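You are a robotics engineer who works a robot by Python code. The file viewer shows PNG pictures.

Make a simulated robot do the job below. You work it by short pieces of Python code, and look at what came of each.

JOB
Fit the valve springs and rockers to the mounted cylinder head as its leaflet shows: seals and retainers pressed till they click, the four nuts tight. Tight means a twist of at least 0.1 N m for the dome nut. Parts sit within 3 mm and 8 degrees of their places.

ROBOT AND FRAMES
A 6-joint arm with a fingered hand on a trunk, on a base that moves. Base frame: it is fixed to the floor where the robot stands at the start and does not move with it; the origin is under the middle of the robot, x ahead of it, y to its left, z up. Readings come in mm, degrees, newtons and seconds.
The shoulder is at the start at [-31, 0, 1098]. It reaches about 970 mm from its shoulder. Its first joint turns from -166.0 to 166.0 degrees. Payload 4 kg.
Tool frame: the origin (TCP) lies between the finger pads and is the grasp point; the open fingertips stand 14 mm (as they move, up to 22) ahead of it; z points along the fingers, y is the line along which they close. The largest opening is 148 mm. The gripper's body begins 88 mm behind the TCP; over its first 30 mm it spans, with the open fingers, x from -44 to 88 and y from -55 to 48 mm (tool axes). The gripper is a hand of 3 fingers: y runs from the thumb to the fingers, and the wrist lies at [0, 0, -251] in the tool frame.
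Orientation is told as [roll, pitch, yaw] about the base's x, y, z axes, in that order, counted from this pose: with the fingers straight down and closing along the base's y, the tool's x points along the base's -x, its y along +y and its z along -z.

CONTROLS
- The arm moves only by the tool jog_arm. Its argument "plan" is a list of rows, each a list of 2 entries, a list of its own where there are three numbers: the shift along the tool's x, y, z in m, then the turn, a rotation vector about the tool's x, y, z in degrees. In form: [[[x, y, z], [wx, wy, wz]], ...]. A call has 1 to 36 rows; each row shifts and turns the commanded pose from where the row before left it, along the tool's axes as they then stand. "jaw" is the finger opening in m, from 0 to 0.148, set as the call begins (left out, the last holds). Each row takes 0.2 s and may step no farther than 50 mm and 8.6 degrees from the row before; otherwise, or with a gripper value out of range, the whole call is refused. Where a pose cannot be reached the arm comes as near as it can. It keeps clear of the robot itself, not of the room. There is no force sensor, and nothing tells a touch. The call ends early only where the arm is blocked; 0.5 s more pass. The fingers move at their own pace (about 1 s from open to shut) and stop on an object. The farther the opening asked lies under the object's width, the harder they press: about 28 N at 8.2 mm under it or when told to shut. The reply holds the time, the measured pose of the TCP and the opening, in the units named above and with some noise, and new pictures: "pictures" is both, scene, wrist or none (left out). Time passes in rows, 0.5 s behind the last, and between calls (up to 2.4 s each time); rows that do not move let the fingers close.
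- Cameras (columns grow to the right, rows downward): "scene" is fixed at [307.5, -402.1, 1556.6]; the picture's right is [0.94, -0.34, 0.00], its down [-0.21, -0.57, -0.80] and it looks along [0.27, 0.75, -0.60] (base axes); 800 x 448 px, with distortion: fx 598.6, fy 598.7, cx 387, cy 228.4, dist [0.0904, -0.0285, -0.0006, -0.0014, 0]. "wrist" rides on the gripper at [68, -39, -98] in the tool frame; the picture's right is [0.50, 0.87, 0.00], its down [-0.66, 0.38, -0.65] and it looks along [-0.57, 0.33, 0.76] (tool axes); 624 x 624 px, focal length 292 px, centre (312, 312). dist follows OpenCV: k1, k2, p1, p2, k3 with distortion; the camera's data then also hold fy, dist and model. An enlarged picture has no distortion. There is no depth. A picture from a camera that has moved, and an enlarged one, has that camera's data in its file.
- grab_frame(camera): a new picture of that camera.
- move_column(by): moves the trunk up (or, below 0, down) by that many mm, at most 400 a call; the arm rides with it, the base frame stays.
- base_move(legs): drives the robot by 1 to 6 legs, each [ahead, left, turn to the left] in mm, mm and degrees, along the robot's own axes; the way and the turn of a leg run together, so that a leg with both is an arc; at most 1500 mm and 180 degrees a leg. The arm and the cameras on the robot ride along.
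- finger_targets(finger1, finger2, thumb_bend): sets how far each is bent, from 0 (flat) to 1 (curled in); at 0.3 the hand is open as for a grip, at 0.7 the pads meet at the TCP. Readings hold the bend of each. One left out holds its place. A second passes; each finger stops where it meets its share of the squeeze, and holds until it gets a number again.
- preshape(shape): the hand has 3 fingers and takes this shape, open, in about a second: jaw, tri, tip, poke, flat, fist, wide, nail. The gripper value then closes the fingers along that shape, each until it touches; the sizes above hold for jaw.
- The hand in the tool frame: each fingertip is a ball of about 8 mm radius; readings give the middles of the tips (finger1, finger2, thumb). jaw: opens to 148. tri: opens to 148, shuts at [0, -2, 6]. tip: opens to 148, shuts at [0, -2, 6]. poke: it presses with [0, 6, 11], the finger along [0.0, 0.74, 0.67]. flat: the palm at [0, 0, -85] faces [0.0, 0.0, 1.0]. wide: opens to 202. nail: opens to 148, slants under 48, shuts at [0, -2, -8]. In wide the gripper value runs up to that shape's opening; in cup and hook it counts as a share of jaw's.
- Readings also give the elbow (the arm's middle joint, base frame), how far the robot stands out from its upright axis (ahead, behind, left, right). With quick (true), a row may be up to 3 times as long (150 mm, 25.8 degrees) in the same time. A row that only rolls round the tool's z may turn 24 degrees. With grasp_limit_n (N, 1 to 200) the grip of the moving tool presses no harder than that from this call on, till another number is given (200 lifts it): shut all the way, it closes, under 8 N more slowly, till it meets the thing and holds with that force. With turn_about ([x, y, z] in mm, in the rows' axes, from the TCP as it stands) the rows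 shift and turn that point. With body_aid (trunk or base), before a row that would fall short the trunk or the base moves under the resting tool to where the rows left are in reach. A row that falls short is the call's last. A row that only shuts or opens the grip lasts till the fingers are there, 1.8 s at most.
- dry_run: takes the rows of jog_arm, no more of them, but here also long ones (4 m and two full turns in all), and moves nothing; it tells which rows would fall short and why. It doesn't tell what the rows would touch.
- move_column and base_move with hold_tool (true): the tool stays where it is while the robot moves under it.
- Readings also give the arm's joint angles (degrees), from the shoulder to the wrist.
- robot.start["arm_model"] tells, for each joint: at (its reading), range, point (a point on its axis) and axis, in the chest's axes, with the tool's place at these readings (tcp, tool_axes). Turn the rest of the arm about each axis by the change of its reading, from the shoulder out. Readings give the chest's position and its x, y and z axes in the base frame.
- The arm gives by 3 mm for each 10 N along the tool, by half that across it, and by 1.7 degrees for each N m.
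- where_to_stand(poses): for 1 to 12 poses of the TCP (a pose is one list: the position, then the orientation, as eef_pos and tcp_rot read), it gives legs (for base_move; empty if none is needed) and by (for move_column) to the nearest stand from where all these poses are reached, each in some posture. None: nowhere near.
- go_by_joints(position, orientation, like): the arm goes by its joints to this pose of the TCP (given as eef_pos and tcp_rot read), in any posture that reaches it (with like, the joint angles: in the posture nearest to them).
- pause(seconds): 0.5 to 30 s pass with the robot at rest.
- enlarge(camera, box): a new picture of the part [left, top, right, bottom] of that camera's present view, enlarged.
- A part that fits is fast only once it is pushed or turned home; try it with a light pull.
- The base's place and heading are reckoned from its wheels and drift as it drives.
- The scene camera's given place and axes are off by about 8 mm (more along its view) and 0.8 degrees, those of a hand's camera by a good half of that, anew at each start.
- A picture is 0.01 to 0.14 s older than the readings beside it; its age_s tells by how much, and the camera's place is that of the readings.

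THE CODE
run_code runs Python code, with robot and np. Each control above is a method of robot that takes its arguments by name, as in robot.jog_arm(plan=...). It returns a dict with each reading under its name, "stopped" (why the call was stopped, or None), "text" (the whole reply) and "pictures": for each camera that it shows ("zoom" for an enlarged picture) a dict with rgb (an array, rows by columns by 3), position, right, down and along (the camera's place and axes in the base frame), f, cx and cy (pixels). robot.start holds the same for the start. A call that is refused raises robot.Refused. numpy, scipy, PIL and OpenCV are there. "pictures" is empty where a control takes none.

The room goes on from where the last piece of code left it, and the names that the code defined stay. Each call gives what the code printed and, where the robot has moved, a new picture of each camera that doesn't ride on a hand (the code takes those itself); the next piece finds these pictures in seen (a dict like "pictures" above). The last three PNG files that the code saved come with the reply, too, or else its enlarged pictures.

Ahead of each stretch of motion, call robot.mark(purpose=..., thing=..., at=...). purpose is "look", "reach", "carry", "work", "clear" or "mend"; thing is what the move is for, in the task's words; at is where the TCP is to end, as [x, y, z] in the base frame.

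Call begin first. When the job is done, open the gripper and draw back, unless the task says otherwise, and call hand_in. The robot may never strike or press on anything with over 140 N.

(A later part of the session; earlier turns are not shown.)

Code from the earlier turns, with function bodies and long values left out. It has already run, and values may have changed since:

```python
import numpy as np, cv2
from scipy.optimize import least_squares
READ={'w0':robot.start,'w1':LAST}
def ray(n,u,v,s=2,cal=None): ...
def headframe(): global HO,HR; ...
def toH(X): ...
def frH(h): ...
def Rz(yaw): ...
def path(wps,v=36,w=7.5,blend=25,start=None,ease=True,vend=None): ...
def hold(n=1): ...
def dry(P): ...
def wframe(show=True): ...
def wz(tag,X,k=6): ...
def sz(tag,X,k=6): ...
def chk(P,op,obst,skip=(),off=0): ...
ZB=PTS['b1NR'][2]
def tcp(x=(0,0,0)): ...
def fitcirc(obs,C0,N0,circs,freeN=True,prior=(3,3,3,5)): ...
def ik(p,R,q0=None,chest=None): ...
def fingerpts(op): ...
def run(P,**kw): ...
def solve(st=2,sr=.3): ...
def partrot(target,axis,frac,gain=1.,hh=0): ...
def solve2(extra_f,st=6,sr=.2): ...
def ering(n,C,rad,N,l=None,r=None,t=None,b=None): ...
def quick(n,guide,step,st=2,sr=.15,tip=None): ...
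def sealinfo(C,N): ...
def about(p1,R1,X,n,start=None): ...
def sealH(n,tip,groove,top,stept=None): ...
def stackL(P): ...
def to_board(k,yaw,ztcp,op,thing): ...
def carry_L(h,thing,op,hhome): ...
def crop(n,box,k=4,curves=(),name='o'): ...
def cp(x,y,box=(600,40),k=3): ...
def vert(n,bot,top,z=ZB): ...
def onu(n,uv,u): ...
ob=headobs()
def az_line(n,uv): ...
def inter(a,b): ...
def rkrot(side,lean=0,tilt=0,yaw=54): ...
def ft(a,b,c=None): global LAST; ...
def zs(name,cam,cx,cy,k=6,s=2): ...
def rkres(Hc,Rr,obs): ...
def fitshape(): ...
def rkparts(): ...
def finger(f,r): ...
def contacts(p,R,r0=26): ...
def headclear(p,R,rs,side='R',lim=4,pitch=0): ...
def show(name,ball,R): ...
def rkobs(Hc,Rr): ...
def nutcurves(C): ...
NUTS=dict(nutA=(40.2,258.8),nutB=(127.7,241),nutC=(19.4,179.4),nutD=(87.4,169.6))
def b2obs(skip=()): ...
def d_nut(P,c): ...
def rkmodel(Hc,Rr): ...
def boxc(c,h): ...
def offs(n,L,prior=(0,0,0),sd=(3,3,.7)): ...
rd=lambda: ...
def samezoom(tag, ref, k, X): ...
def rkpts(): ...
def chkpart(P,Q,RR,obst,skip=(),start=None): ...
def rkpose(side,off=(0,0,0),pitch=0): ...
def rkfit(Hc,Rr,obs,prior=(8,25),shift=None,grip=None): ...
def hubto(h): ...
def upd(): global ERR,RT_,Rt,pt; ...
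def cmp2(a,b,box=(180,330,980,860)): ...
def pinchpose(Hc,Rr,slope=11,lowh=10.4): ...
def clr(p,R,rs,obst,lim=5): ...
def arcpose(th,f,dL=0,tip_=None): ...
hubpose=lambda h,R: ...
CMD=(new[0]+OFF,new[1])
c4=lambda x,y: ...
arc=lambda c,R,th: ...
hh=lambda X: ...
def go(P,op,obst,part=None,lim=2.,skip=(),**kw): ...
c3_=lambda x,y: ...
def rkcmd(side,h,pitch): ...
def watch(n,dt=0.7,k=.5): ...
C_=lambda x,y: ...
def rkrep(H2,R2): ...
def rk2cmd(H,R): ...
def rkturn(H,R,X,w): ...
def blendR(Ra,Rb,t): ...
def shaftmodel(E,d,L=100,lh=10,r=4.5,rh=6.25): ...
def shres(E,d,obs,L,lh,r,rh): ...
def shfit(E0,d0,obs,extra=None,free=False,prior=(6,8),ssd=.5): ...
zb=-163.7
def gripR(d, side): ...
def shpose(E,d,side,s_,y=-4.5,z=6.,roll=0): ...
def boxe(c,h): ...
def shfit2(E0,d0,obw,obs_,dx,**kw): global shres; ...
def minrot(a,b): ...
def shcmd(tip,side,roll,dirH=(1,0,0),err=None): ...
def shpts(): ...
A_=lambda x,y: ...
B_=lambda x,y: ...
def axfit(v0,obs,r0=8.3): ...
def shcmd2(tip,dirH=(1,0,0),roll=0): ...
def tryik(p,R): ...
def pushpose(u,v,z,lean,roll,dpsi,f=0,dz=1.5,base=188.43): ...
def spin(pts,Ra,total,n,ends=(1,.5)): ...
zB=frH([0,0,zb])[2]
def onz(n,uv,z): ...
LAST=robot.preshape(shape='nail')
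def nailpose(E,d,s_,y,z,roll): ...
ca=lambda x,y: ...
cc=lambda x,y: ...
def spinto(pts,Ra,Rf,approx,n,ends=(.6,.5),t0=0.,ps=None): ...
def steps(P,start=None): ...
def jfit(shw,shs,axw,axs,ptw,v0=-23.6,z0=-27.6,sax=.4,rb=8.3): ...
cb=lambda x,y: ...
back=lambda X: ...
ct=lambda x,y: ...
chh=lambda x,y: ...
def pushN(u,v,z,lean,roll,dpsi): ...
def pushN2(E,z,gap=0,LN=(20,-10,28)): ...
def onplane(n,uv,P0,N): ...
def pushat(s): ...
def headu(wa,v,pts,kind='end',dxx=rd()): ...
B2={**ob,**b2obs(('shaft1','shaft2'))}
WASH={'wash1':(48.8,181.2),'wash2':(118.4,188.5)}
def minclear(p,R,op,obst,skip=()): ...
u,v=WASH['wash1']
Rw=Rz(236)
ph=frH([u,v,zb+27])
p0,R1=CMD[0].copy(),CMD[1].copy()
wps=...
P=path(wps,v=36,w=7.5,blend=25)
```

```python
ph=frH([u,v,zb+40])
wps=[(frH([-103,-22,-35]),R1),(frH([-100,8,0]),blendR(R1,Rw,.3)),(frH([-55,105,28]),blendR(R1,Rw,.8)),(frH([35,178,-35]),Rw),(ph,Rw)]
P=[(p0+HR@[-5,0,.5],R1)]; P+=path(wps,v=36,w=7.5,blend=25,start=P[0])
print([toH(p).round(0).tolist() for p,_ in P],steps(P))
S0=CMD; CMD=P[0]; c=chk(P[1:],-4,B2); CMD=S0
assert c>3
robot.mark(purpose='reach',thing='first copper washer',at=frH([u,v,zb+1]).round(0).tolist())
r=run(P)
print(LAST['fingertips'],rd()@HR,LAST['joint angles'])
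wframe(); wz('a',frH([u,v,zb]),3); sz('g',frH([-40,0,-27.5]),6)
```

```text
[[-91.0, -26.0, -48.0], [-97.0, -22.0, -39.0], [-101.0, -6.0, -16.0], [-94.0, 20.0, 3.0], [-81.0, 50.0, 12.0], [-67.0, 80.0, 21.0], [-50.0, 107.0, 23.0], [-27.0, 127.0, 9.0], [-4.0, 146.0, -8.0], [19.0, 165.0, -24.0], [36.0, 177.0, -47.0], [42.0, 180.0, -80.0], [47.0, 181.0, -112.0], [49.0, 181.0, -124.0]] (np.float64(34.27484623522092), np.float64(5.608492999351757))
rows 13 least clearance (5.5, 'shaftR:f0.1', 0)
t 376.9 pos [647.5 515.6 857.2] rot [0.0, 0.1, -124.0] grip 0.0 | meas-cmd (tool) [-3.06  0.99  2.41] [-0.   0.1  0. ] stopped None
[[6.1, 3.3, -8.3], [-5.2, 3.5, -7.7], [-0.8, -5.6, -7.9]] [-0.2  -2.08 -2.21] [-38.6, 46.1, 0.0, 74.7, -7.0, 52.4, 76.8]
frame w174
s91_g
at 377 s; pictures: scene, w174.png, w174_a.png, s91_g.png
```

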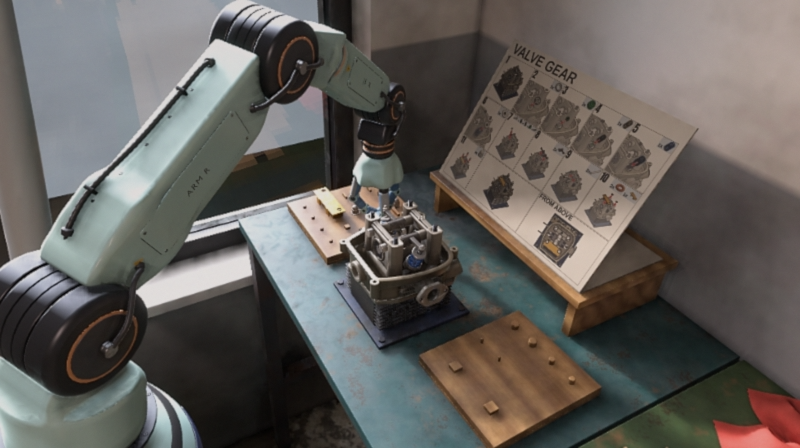

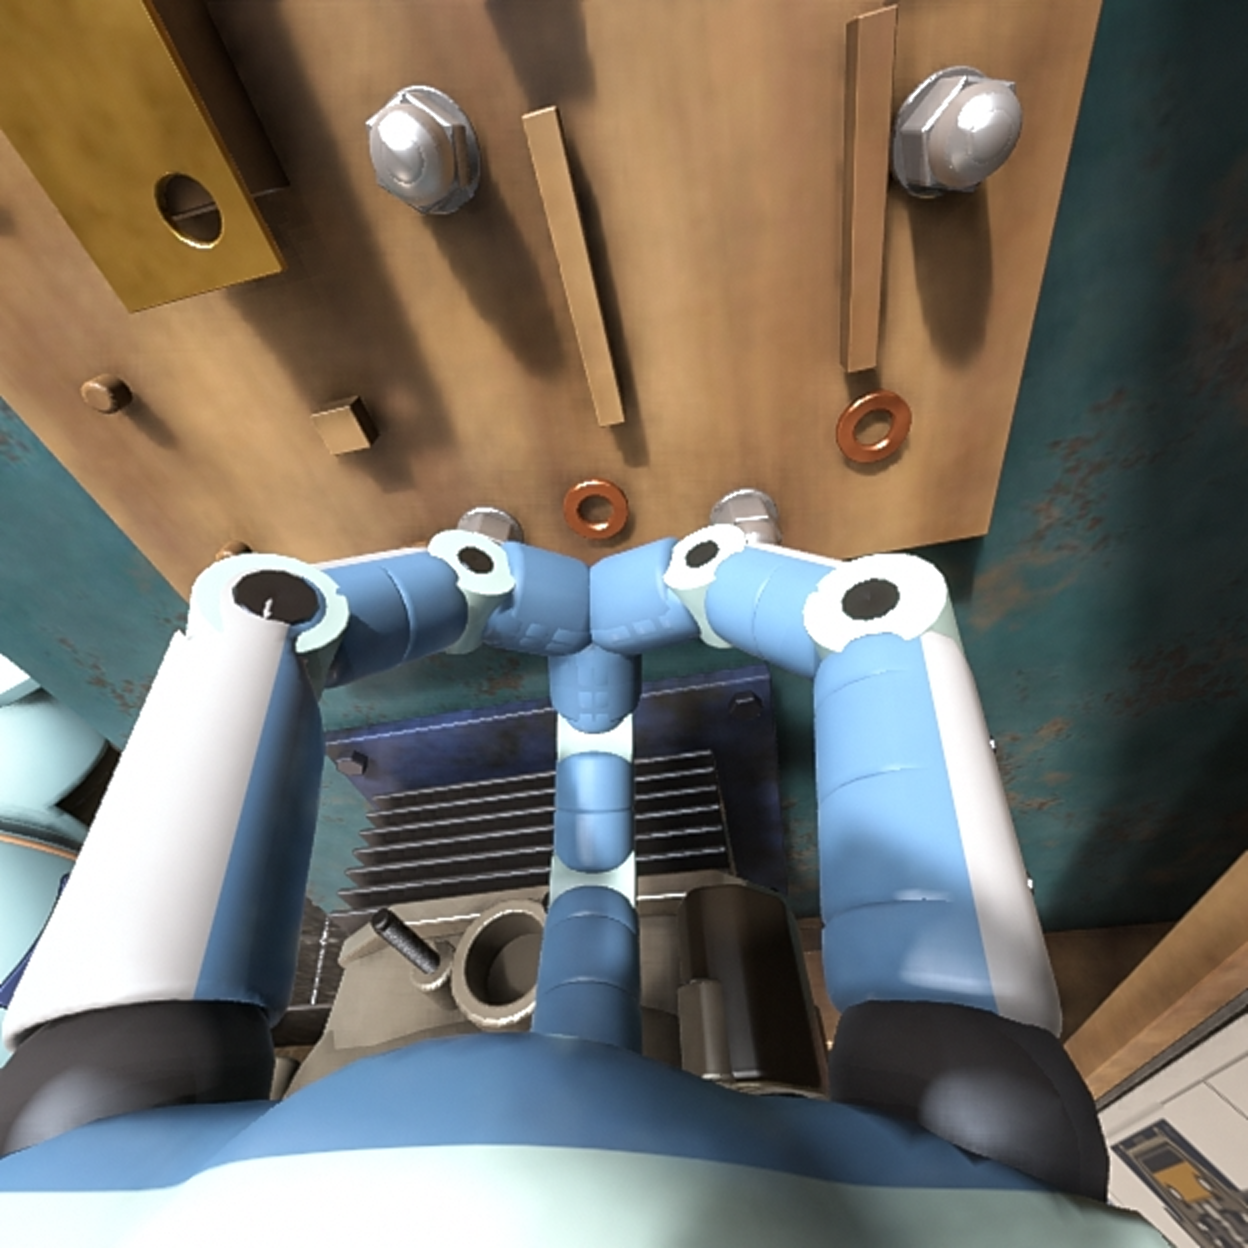

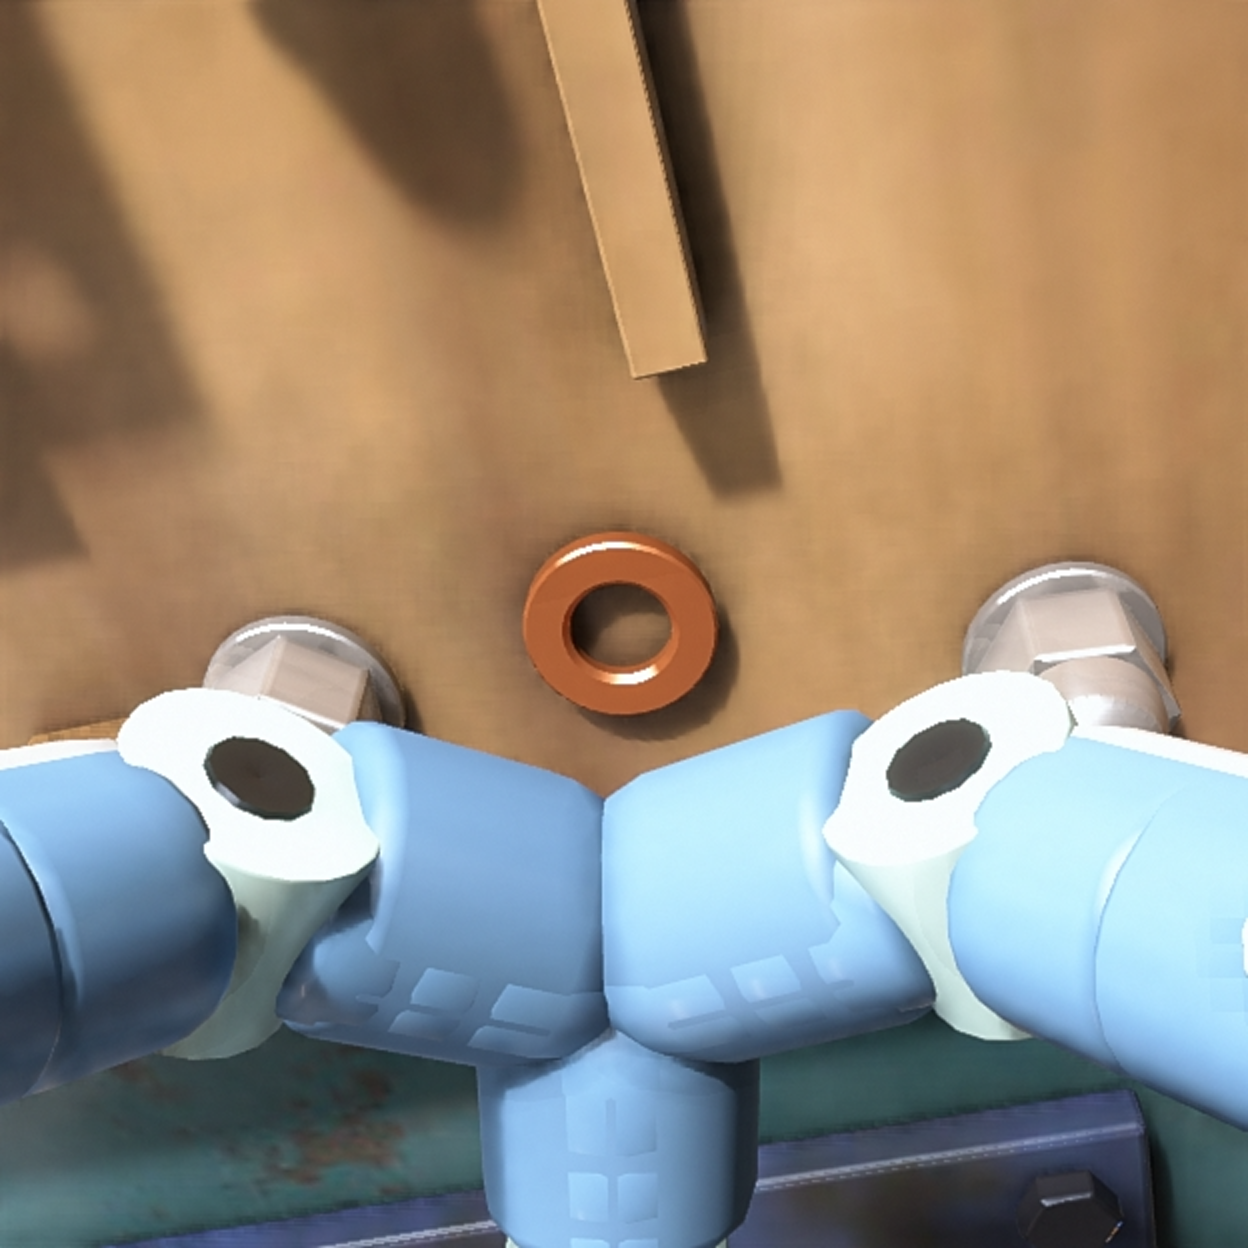

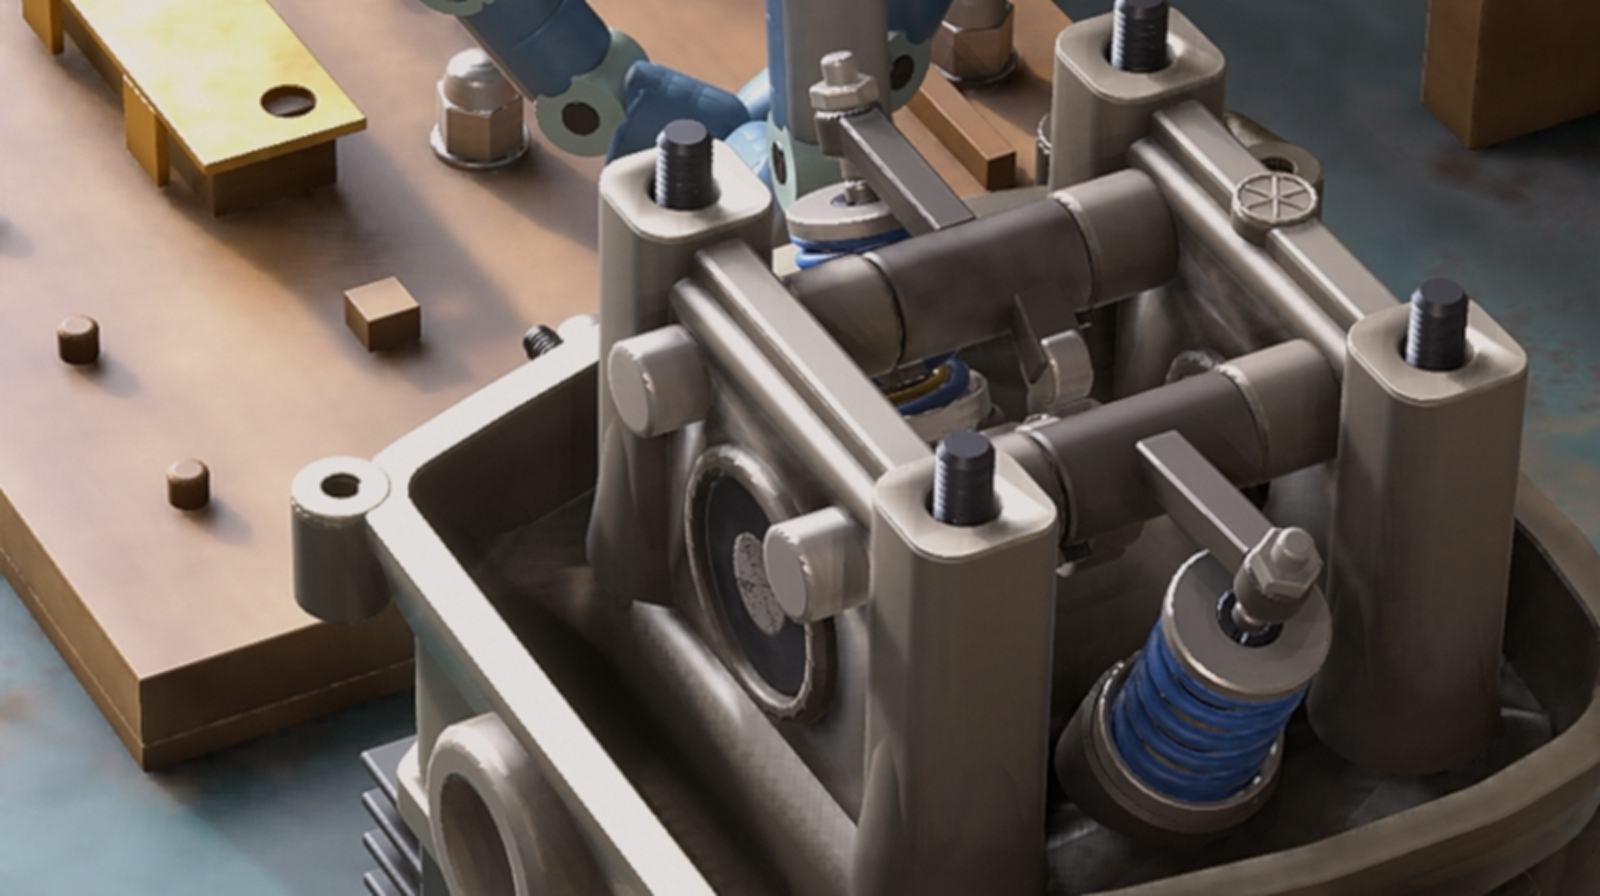

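```python
dxx=rd()
def onzt(n,uv,z,dx): c,d=ray(n,*uv); c=c+dx; return c+d*(z-c[2])/d[2]
wa='w174_a'
for h in (2.0,2.5,3):
    f=lambda uv:toH(onzt(wa,uv,zB+h,dxx))
    print(h,'centre',(f((621,581))+f((621,685)))/2,'ID',np.linalg.norm(f((562,633))-f((679,633))),np.linalg.norm(f((621,581))-f((621,685))),'OD',np.linalg.norm(f((524,630))-f((717,630))),'far edge',f((622,714)),'near bottom',toH(onzt(wa,(618,532),zB,dxx)))
print('wash2',toH(onzt('w174',(874,429),zB+2.5,dxx)))
print('peg',toH(onzt('w174',(98,393),zB+5,dxx)),'plate hole',toH(onzt('w174',(188,210),zB+19,dxx)))
wz('n1',frH([*NUTS['nutA'],zb+8]),5); wz('n2',frH([*NUTS['nutB'],zb+8]),5); wz('w2',frH([*WASH['wash2'],zb]),5)
```

```text
2.0 centre [  48.79  180.49 -161.7 ] ID 10.131646362184194 10.205296707164566 OD 16.691824117116667 far edge [  46.91  172.6  -161.7 ] near bottom [  50.57  188.91 -163.7 ]
2.5 centre [  48.87  180.77 -161.2 ] ID 10.093898042436374 10.167273982184568 OD 16.629633996042294 far edge [  47.    172.91 -161.2 ] near bottom [  50.57  188.91 -163.7 ]
3 centre [  48.96  181.04 -160.7 ] ID 10.056149722688541 10.129251257204652 OD 16.567443874967925 far edge [  47.1   173.21 -160.7 ] near bottom [  50.57  188.91 -163.7 ]
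wash2 [ 117.97  188.23 -161.2 ]
peg [ -50.51  234.5  -158.7 ] plate hole [  -0.06  258.64 -144.7 ]
at 377 s; pictures: w174_n1.png, w174_n2.png, w174_w2.png
```

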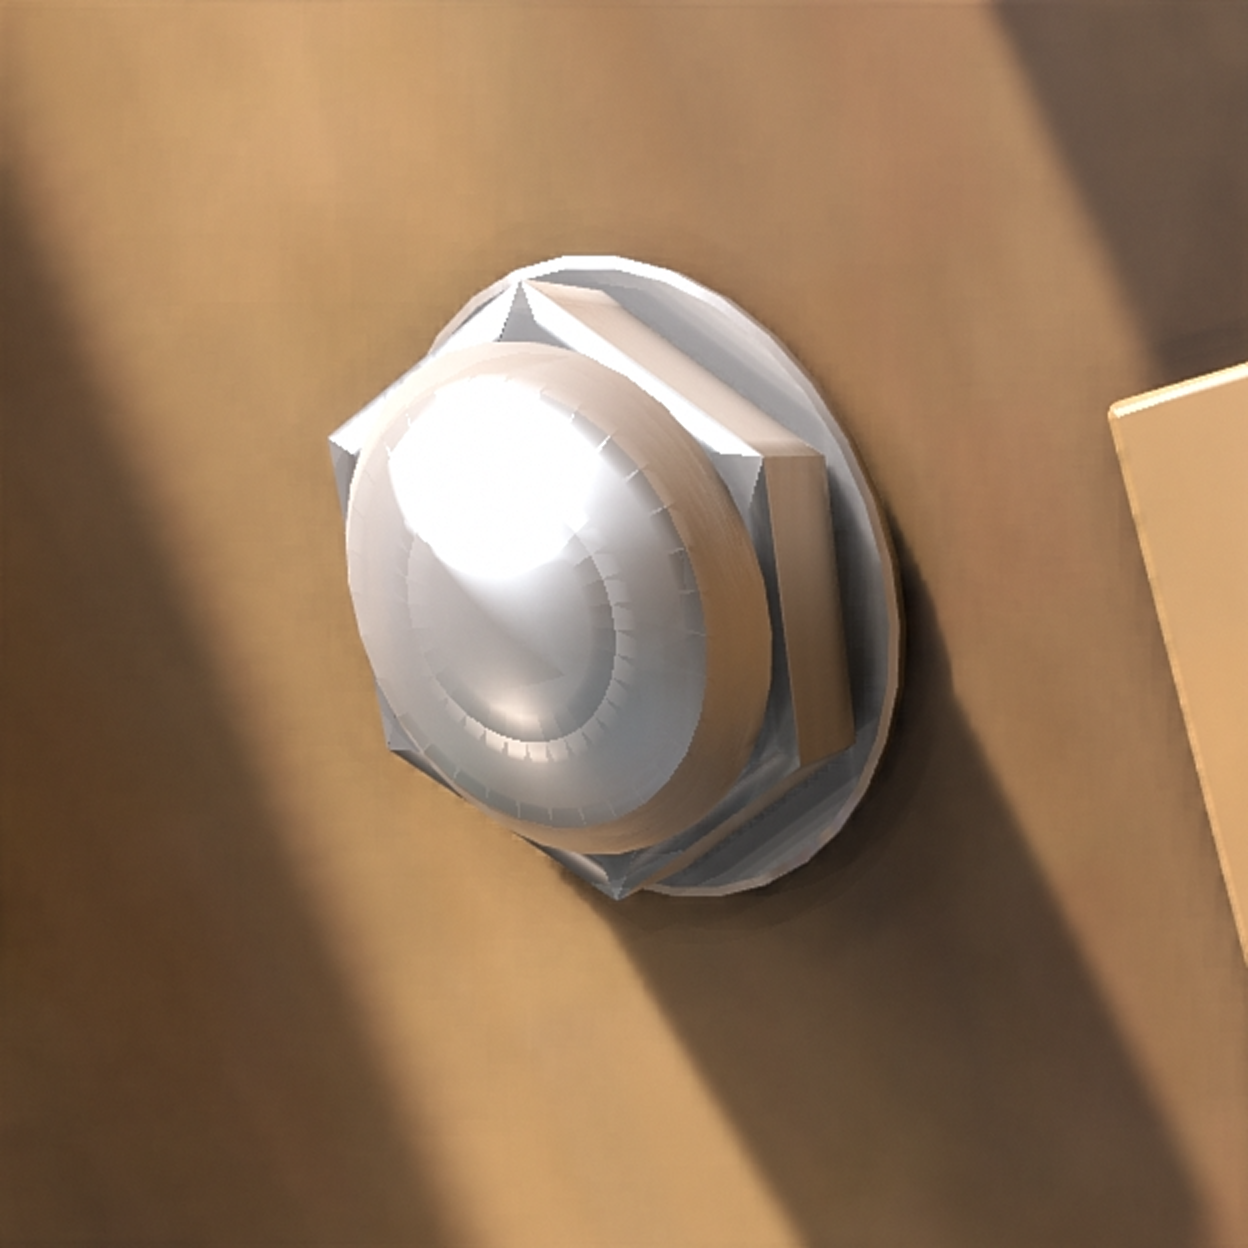

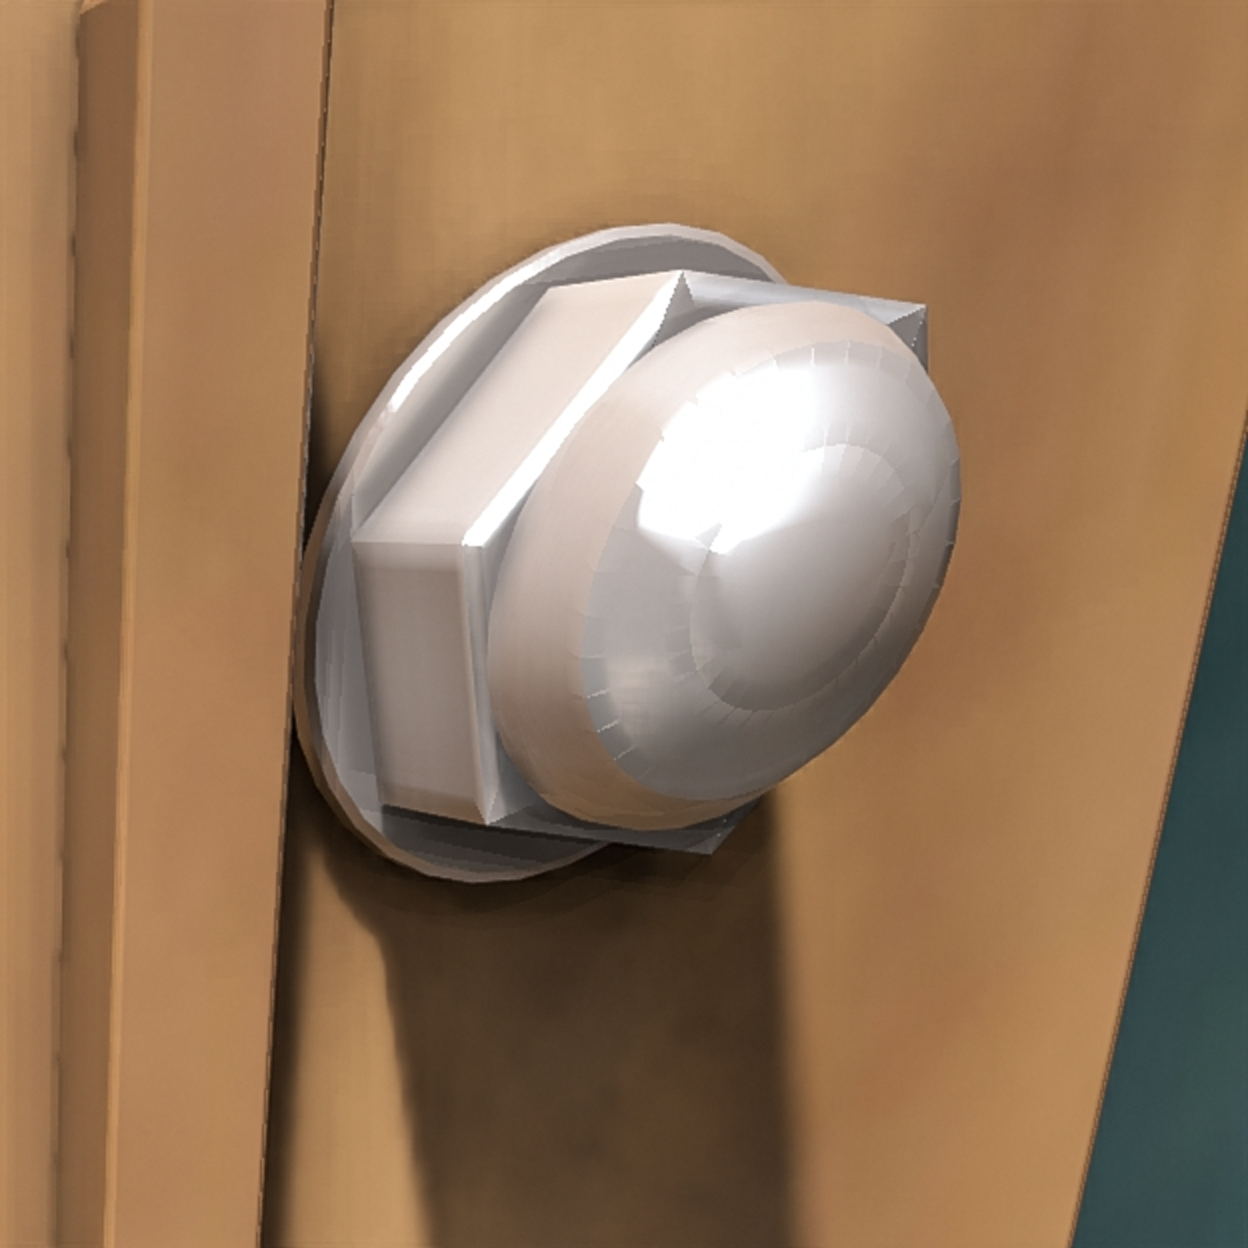

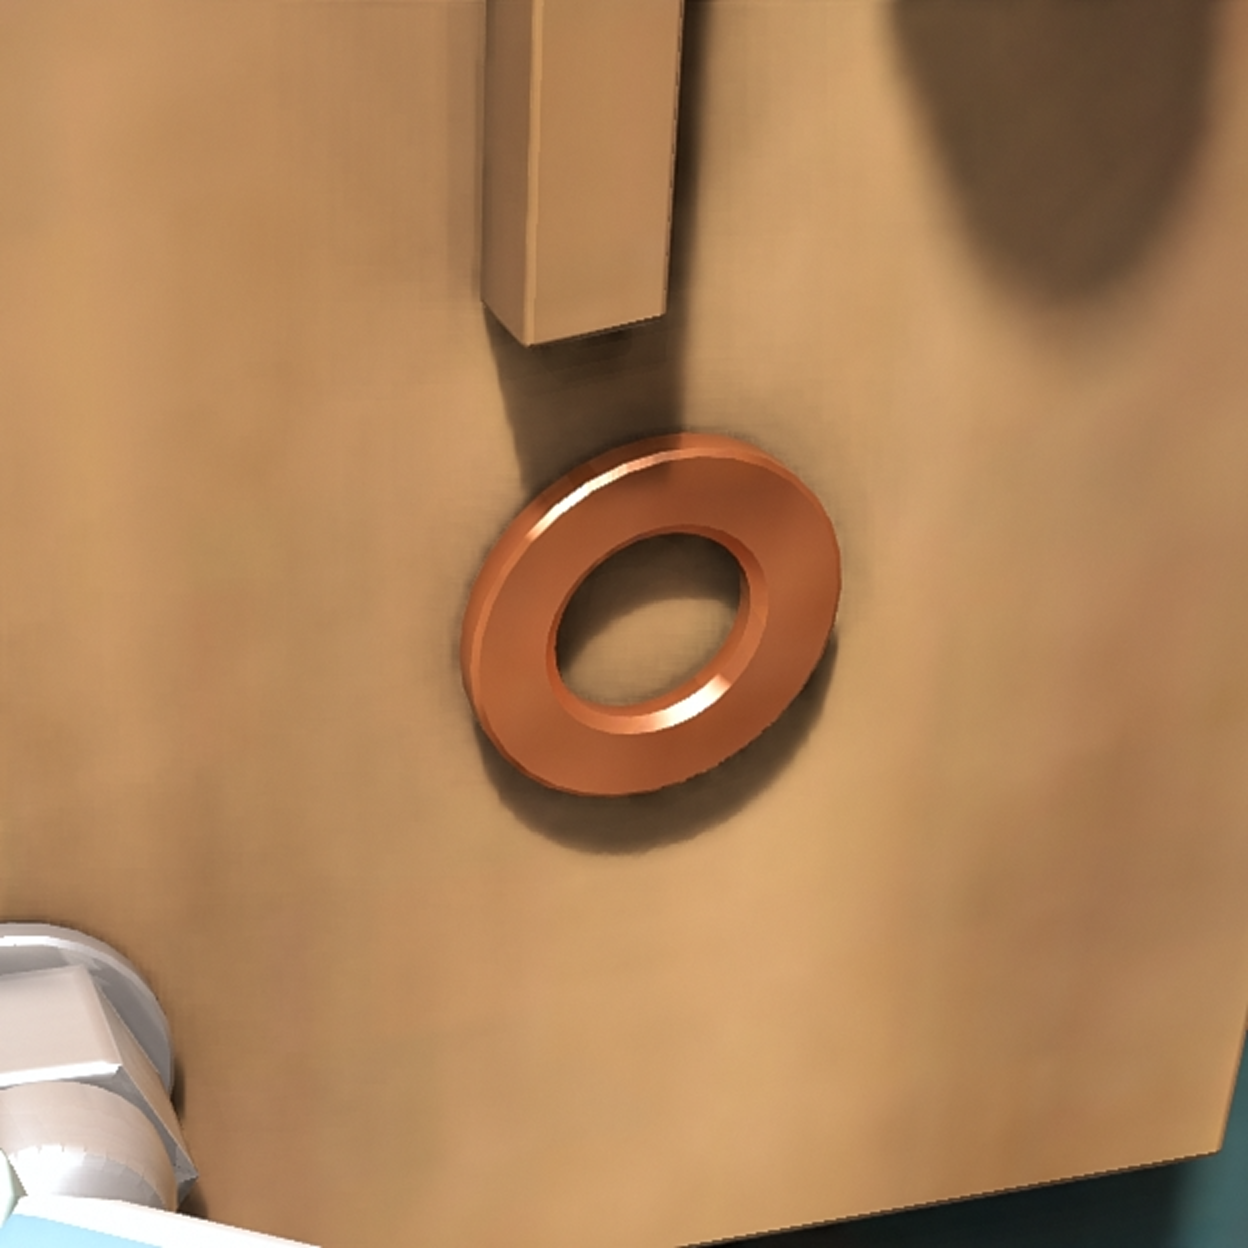

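```python
def hexfit(n,pts,dx,h=10.5):
    X=np.array([toH(onzt(n,q,zB+h,dx))[:2] for q in pts]); c0=X.mean(0)
    def f(x):
        a=np.degrees(np.arctan2(*(X-x[:2]).T[::-1])); k=np.round((a-x[3])/60); t=np.radians(x[3]+60*k)
        return (x[:2]+x[2]*np.c_[np.cos(t),np.sin(t)]-X).ravel()
    a0=np.degrees(np.arctan2(*(X[0]-c0)[::-1])); s=least_squares(f,[*c0,7.7,a0]); print('hex centre',s.x[:2].round(2),'R',s.x[2].round(2),'corner az',round(s.x[3]%60,1),'rms',s.fun.std().round(2)); return s.x
HX={}
HX['nutA']=hexfit('w174_n1',[(521,281),(762,456),(800,765),(618,898),(389,748),(329,441)],dxx)
HX['nutB']=hexfit('w174_n2',[(682,271),(926,305),(463,545),(487,823),(711,853)],dxx)
WASH={'wash1':(48.85,180.8),'wash2':(118.0,188.2)}
u,v=WASH['wash1']; p1=frH([u,v,zb+5.2])-HR@np.array([-.2,-1.,-1.2])
P=path([(p1,Rw)],v=12)
r=go(P,26,B2,skip=('wash1',),jaw=0.026,grasp_limit_n=5)
print(LAST['fingertips'],rd()@HR)
wframe(False); wz('a',frH([u,v,zb]),4)
```

```text
hex centre [ 36.87 257.36] R 8.09 corner az 16.0 rms 0.02
hex centre [127.67 240.25] R 8.1 corner az 42.1 rms 0.02
rows 7 least clearance (6.7, 'nutC:f2.0', 6)
t 378.5 pos [646.9 517.2 825.7] rot [0.0, 0.1, -124.0] grip 25.3 | meas-cmd (tool) [-2.68 -0.19  0.31] [ 0.   0.1 -0. ] stopped None
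[[17.7, 9.7, -7.6], [-17.9, 9.4, -7.7], [0.3, -21.3, -8.1]] [-0.81 -1.01 -0.11]
frame w175
at 379 s; pictures: scene, w175_a.png
```

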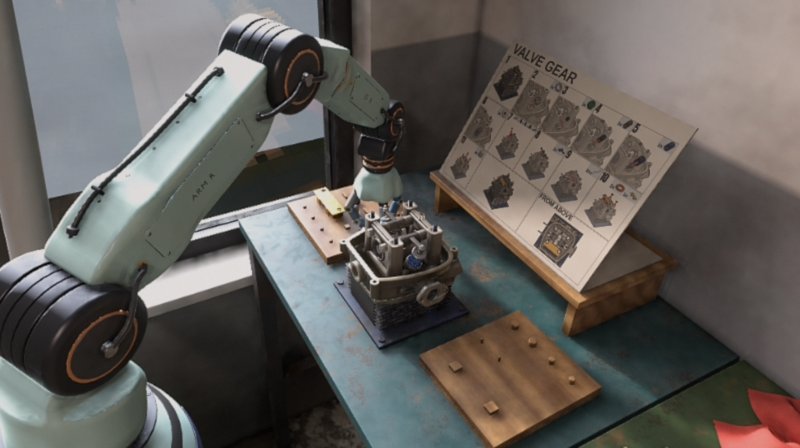

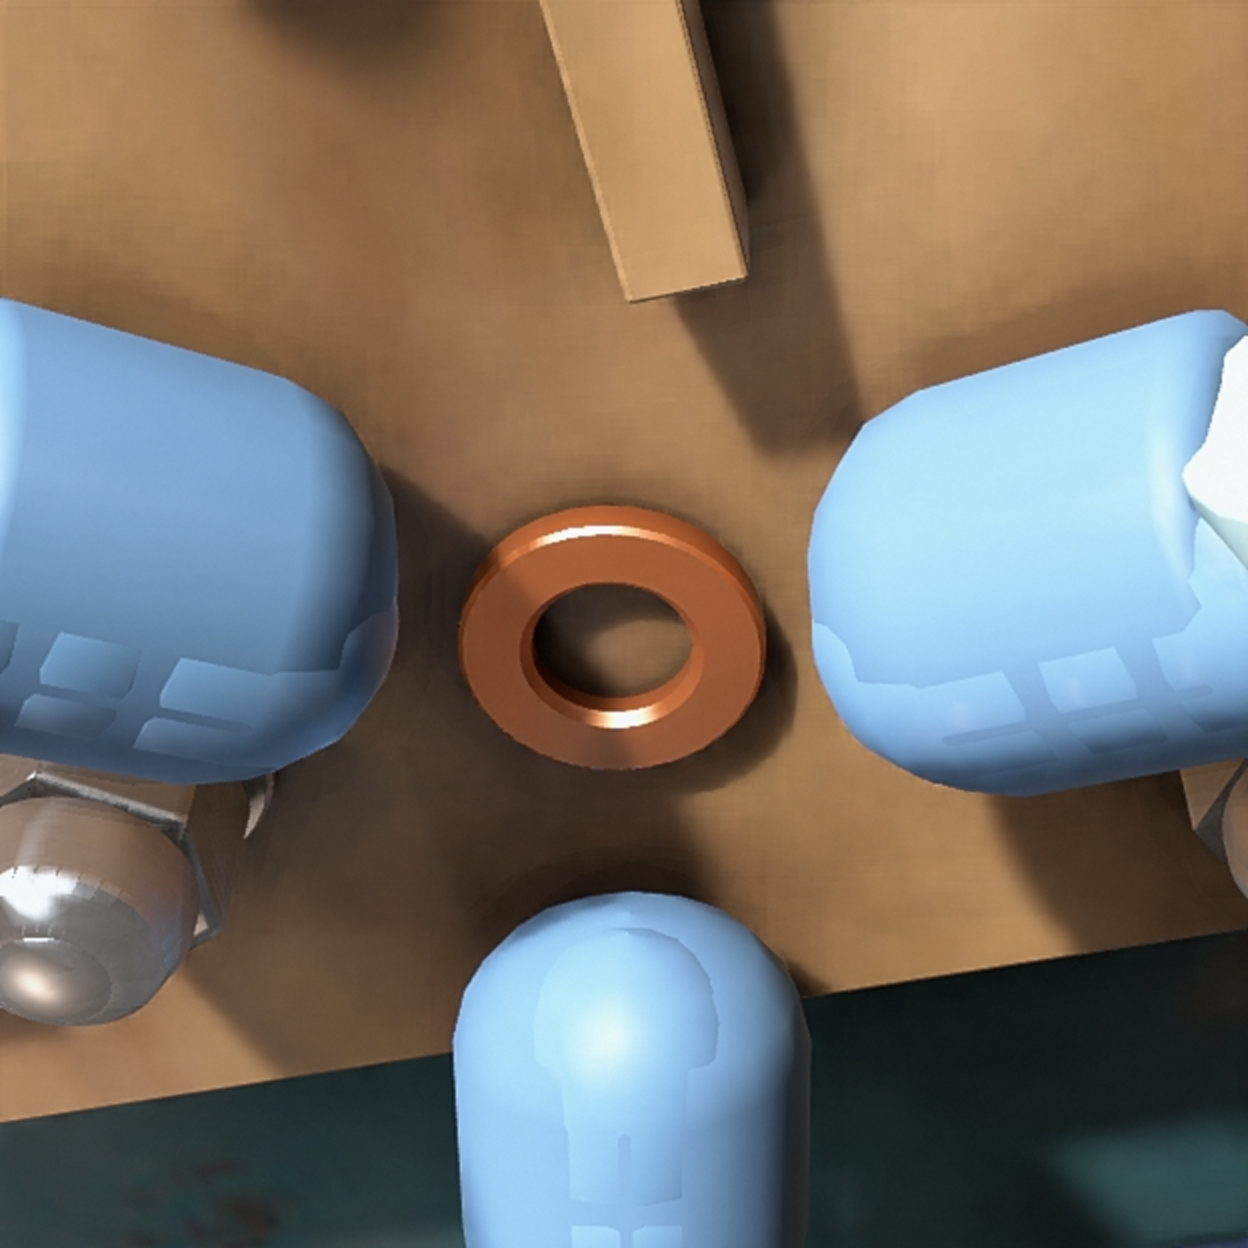

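```python
wa='w175_a'; dxx=rd()
f=lambda uv:onzt(wa,uv,zB+2.5,dxx)
C=(f((610,578))+f((613,728)))/2; print(toH(C),'OD',np.linalg.norm(f((459,645))-f((767,645))),'in tool',(C-CMD[0]-dxx)@CMD[1])
d=C-(CMD[0]+dxx); d[2]=(zB+0.3)-(CMD[0]+dxx)[2]; print(d@HR)
p0=CMD[0].copy()
r=run([(p0+d*[1,1,.55],Rw),(p0+d,Rw)]); print(rd()@HR,LAST['fingertips'])
r=run(hold(4),jaw=0.0,grasp_limit_n=5)
print(LAST['fingertips'],rd()@HR)
wframe(False); wz('a',frH([u,v,zb]),4)
```

```text
[  47.4   179.75 -161.2 ] OD 16.977985523102284 in tool [-1.33  0.08  3.79]
[-0.83 -1.04 -5.99]
t 379.2 pos [646.7 516.6 819.9] rot [0.0, 0.1, -124.0] grip 25.7 | meas-cmd (tool) [-1.96 -0.1   0.12] [0.  0.1 0. ] stopped None
[-0.26 -0.54  0.08] [[17.7, 9.7, -7.6], [-17.9, 9.4, -7.7], [0.3, -21.3, -8.1]]
t 380.5 pos [647.  516.8 820.1] rot [0.1, 0.2, -124.0] grip 11.6 | meas-cmd (tool) [-1.63  0.04 -0.08] [-0.1  0.2  0. ] stopped None
[[11.3, 6.7, -8.8], [-12.0, 7.3, -8.0], [-0.2, -13.5, -7.6]] [ 0.06 -0.39  0.28]
frame w176
at 380 s; pictures: scene, w176_a.png
```

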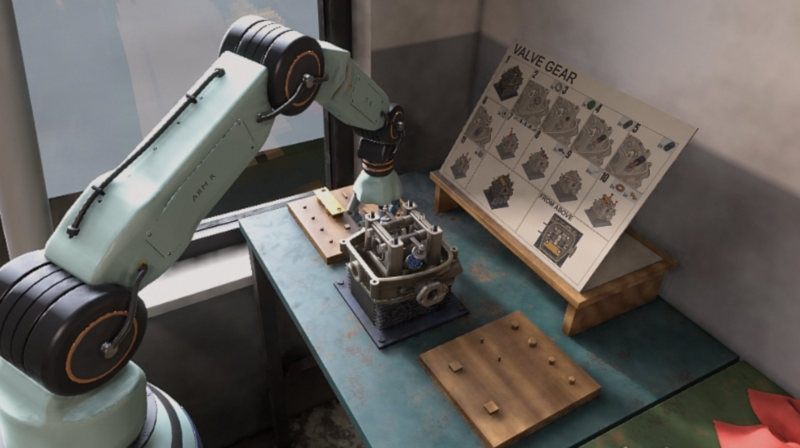

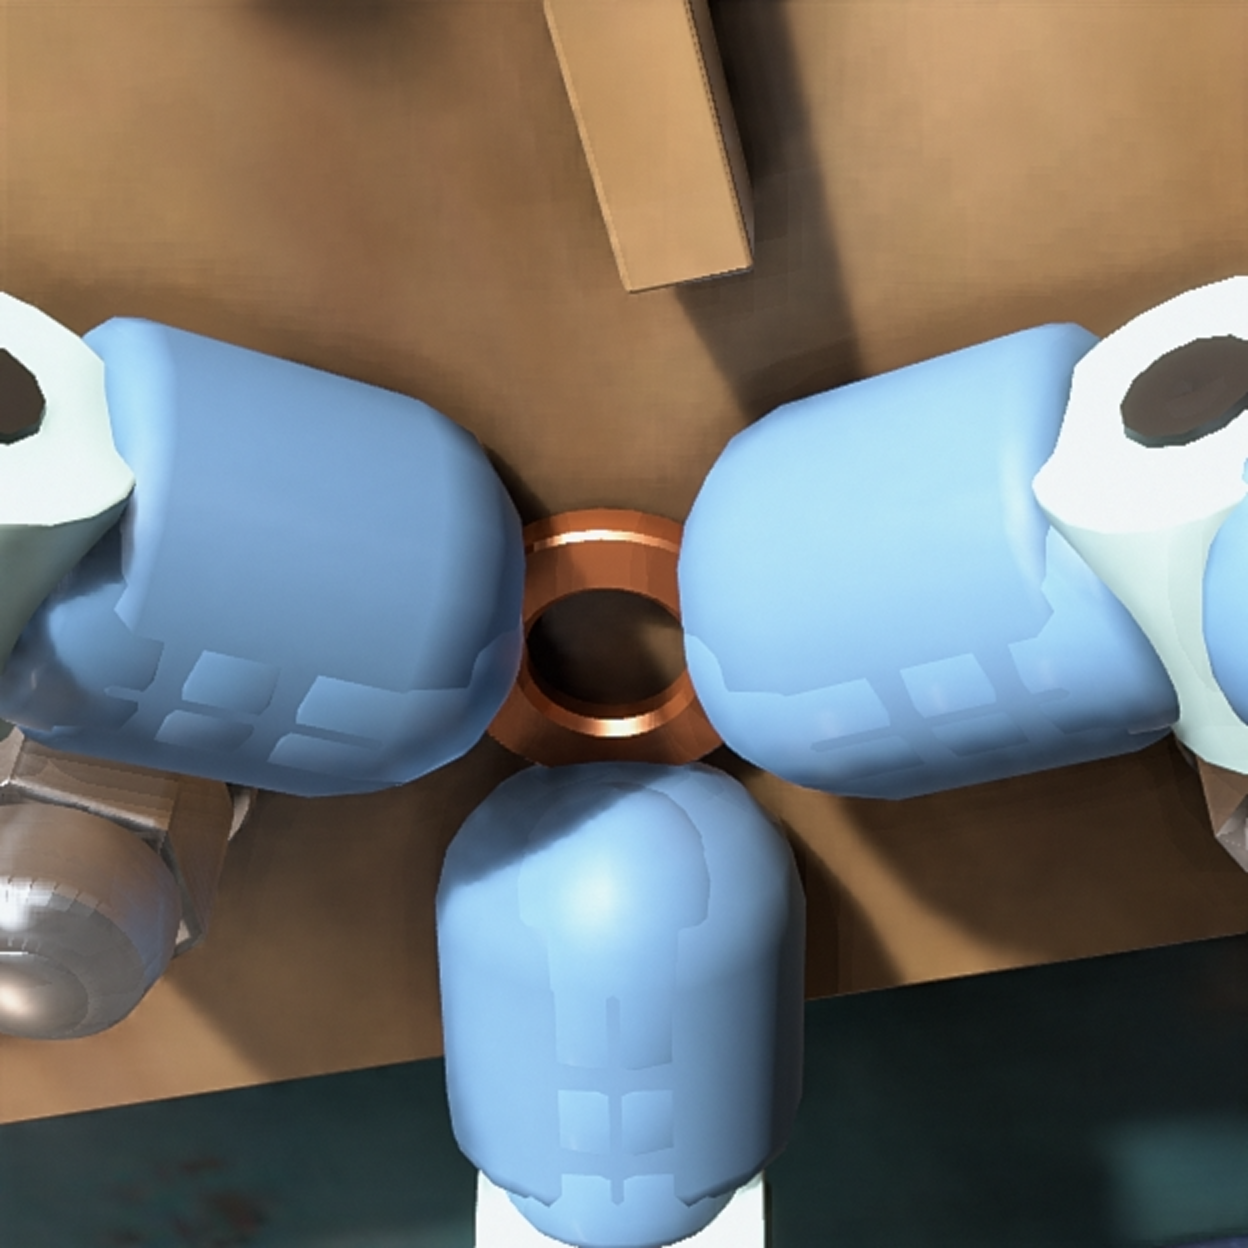

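```python
robot.mark(purpose='carry',thing='first copper washer',at=frH([37.1,-40,-10]).round(0).tolist())
p0=CMD[0].copy()
r=run([(p0+[0,0,z],Rw) for z in (4,12,20,26)])
print(LAST['fingertips'],rd()@HR)
wframe(False); wz('a',tcp([0,0,-1]),6)
```

```text
t 381.7 pos [646.3 515.7 844.3] rot [0.0, 0.1, -124.0] grip 11.5 | meas-cmd (tool) [-2.93  0.07  1.72] [0.  0.1 0. ] stopped None
[[11.6, 7.0, -8.0], [-12.0, 7.3, -8.0], [-0.2, -13.5, -7.6]] [-0.79 -1.37 -1.52]
frame w177
at 382 s; pictures: scene, w177_a.png
```

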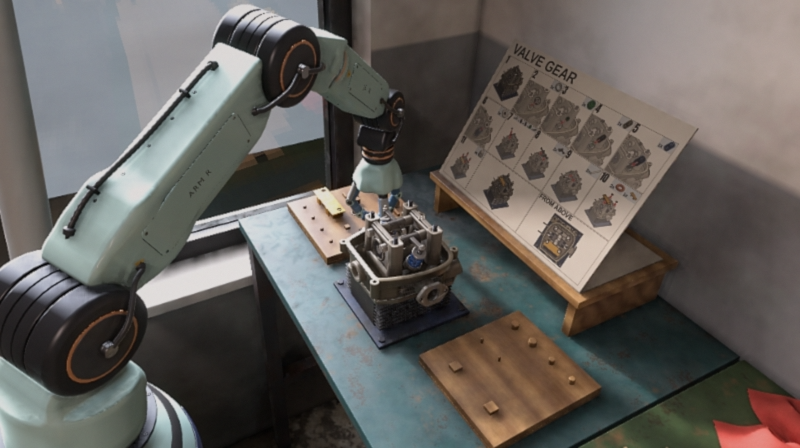

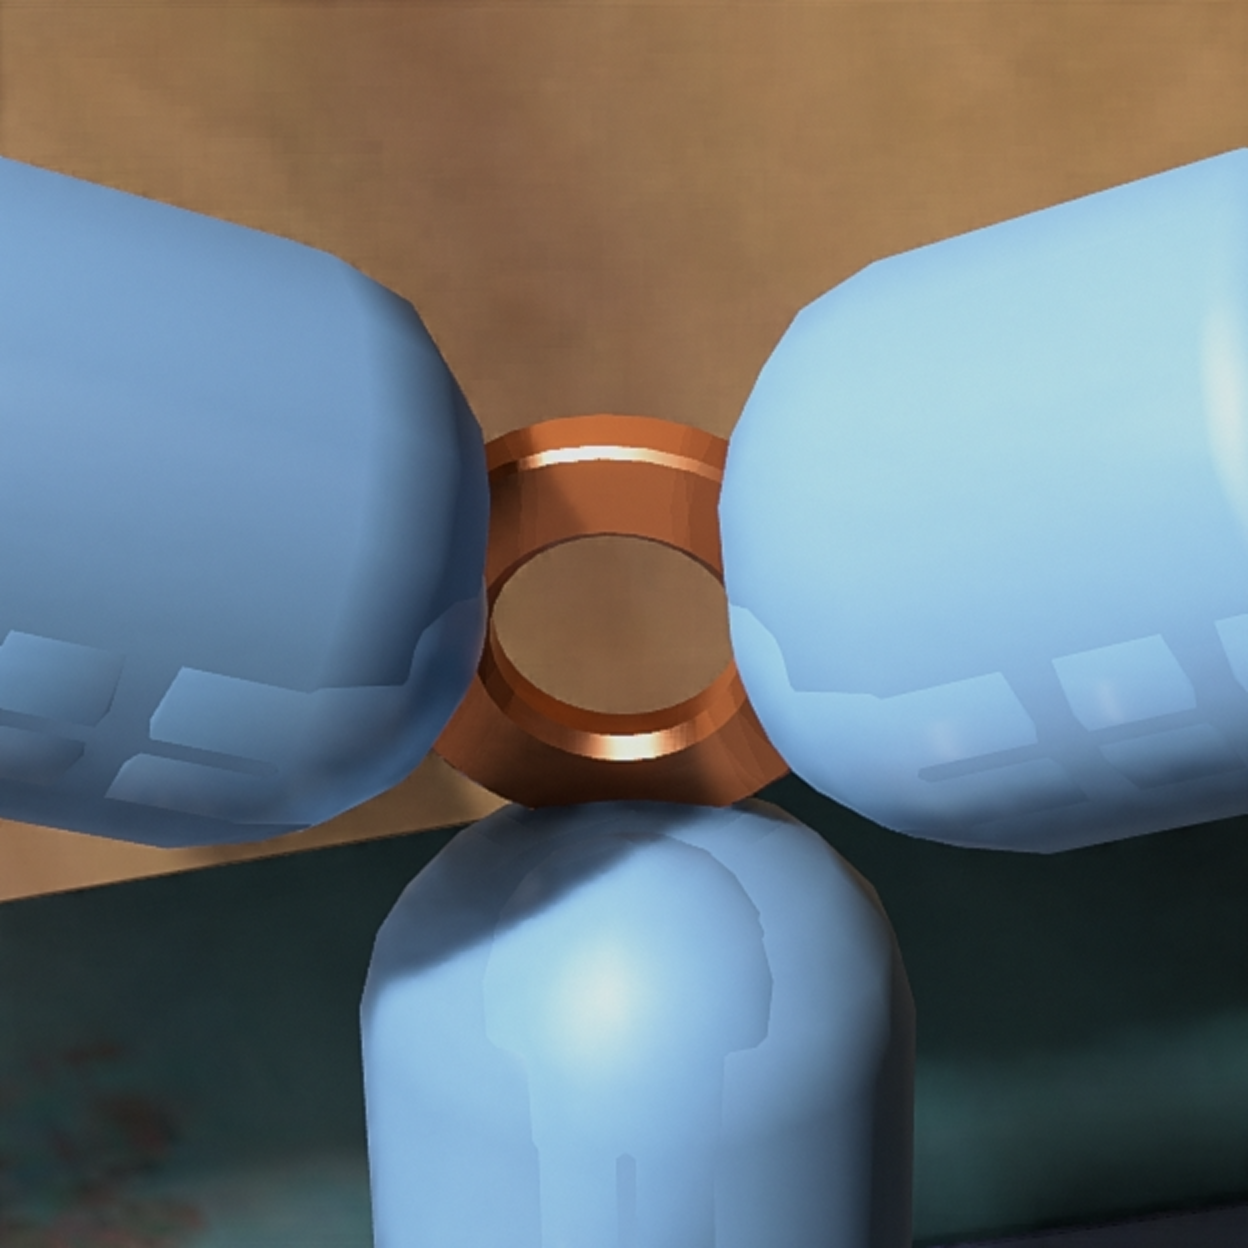

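```python
def wfit(n,pts,C0=(0,0,-1.5),rr=5.12):
    """washer's top centre in the tool frame from points on the hole's upper edge"""
    p,R=CMD
    C,N=fitcirc([(n,0,q) for q in pts],p+R@np.array(C0,float),-R[:,2],[(rr,0)],prior=(3,3,1.0,1.5))
    print('in tool',((C-p)@R).round(2),'tilt',np.degrees((N@R)[:2]).round(1)); return (C-p)@R
WIN=wfit('w177_a',[(610,533),(622,761),(520,564),(478,660),(510,716),(730,712),(700,559)])
Rf=Rz(270); ph=frH([37.1,-40,9])-Rf@np.array([WIN[0],WIN[1],0])+[0,0,1.3]
wps=[(frH([47,170,-60]),blendR(Rw,Rf,.2)),(frH([44,125,25]),blendR(Rw,Rf,.5)),(frH([38,-15,32]),Rf),(ph,Rf)]
P=path(wps,v=36,blend=28); print([toH(p).round(0).tolist() for p,_ in P])
r=go(P,11,B2,lim=5)
print(LAST['fingertips'],rd()@HR)
wframe(False); wz('a',frH([37.1,-40,3]),6); sz('g',frH([20,-30,0]),6)
```

```text
res px [ 1.  3. -1. -1. -1. -3. -1.] sd [0.5  0.1  0.62 0.79 0.79]
in tool [-2.06  0.76  0.2 ] tilt [ 1.7 -0.5]
[[48.0, 179.0, -127.0], [48.0, 175.0, -98.0], [47.0, 169.0, -66.0], [46.0, 157.0, -35.0], [45.0, 141.0, -5.0], [44.0, 122.0, 19.0], [43.0, 93.0, 27.0], [41.0, 59.0, 28.0], [40.0, 25.0, 30.0], [38.0, -7.0, 29.0], [37.0, -31.0, 17.0], [37.0, -38.0, 10.0]]
rows 12 least clearance (12.2, 'studFR:f1.0', 11)
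t 384.6 pos [666.9 298.6 991.7] rot [-0.1, 0.3, -90.0] grip 11.5 | meas-cmd (tool) [-1.62 -1.58  1.91] [ 0.1  0.3 -0. ] stopped None
[[11.0, 7.3, -8.1], [-12.0, 7.3, -8.0], [-0.2, -13.5, -7.6]] [-0.67 -0.53 -1.71]
frame w178
s92_g
at 385 s; pictures: scene, w178_a.png, s92_g.png
```

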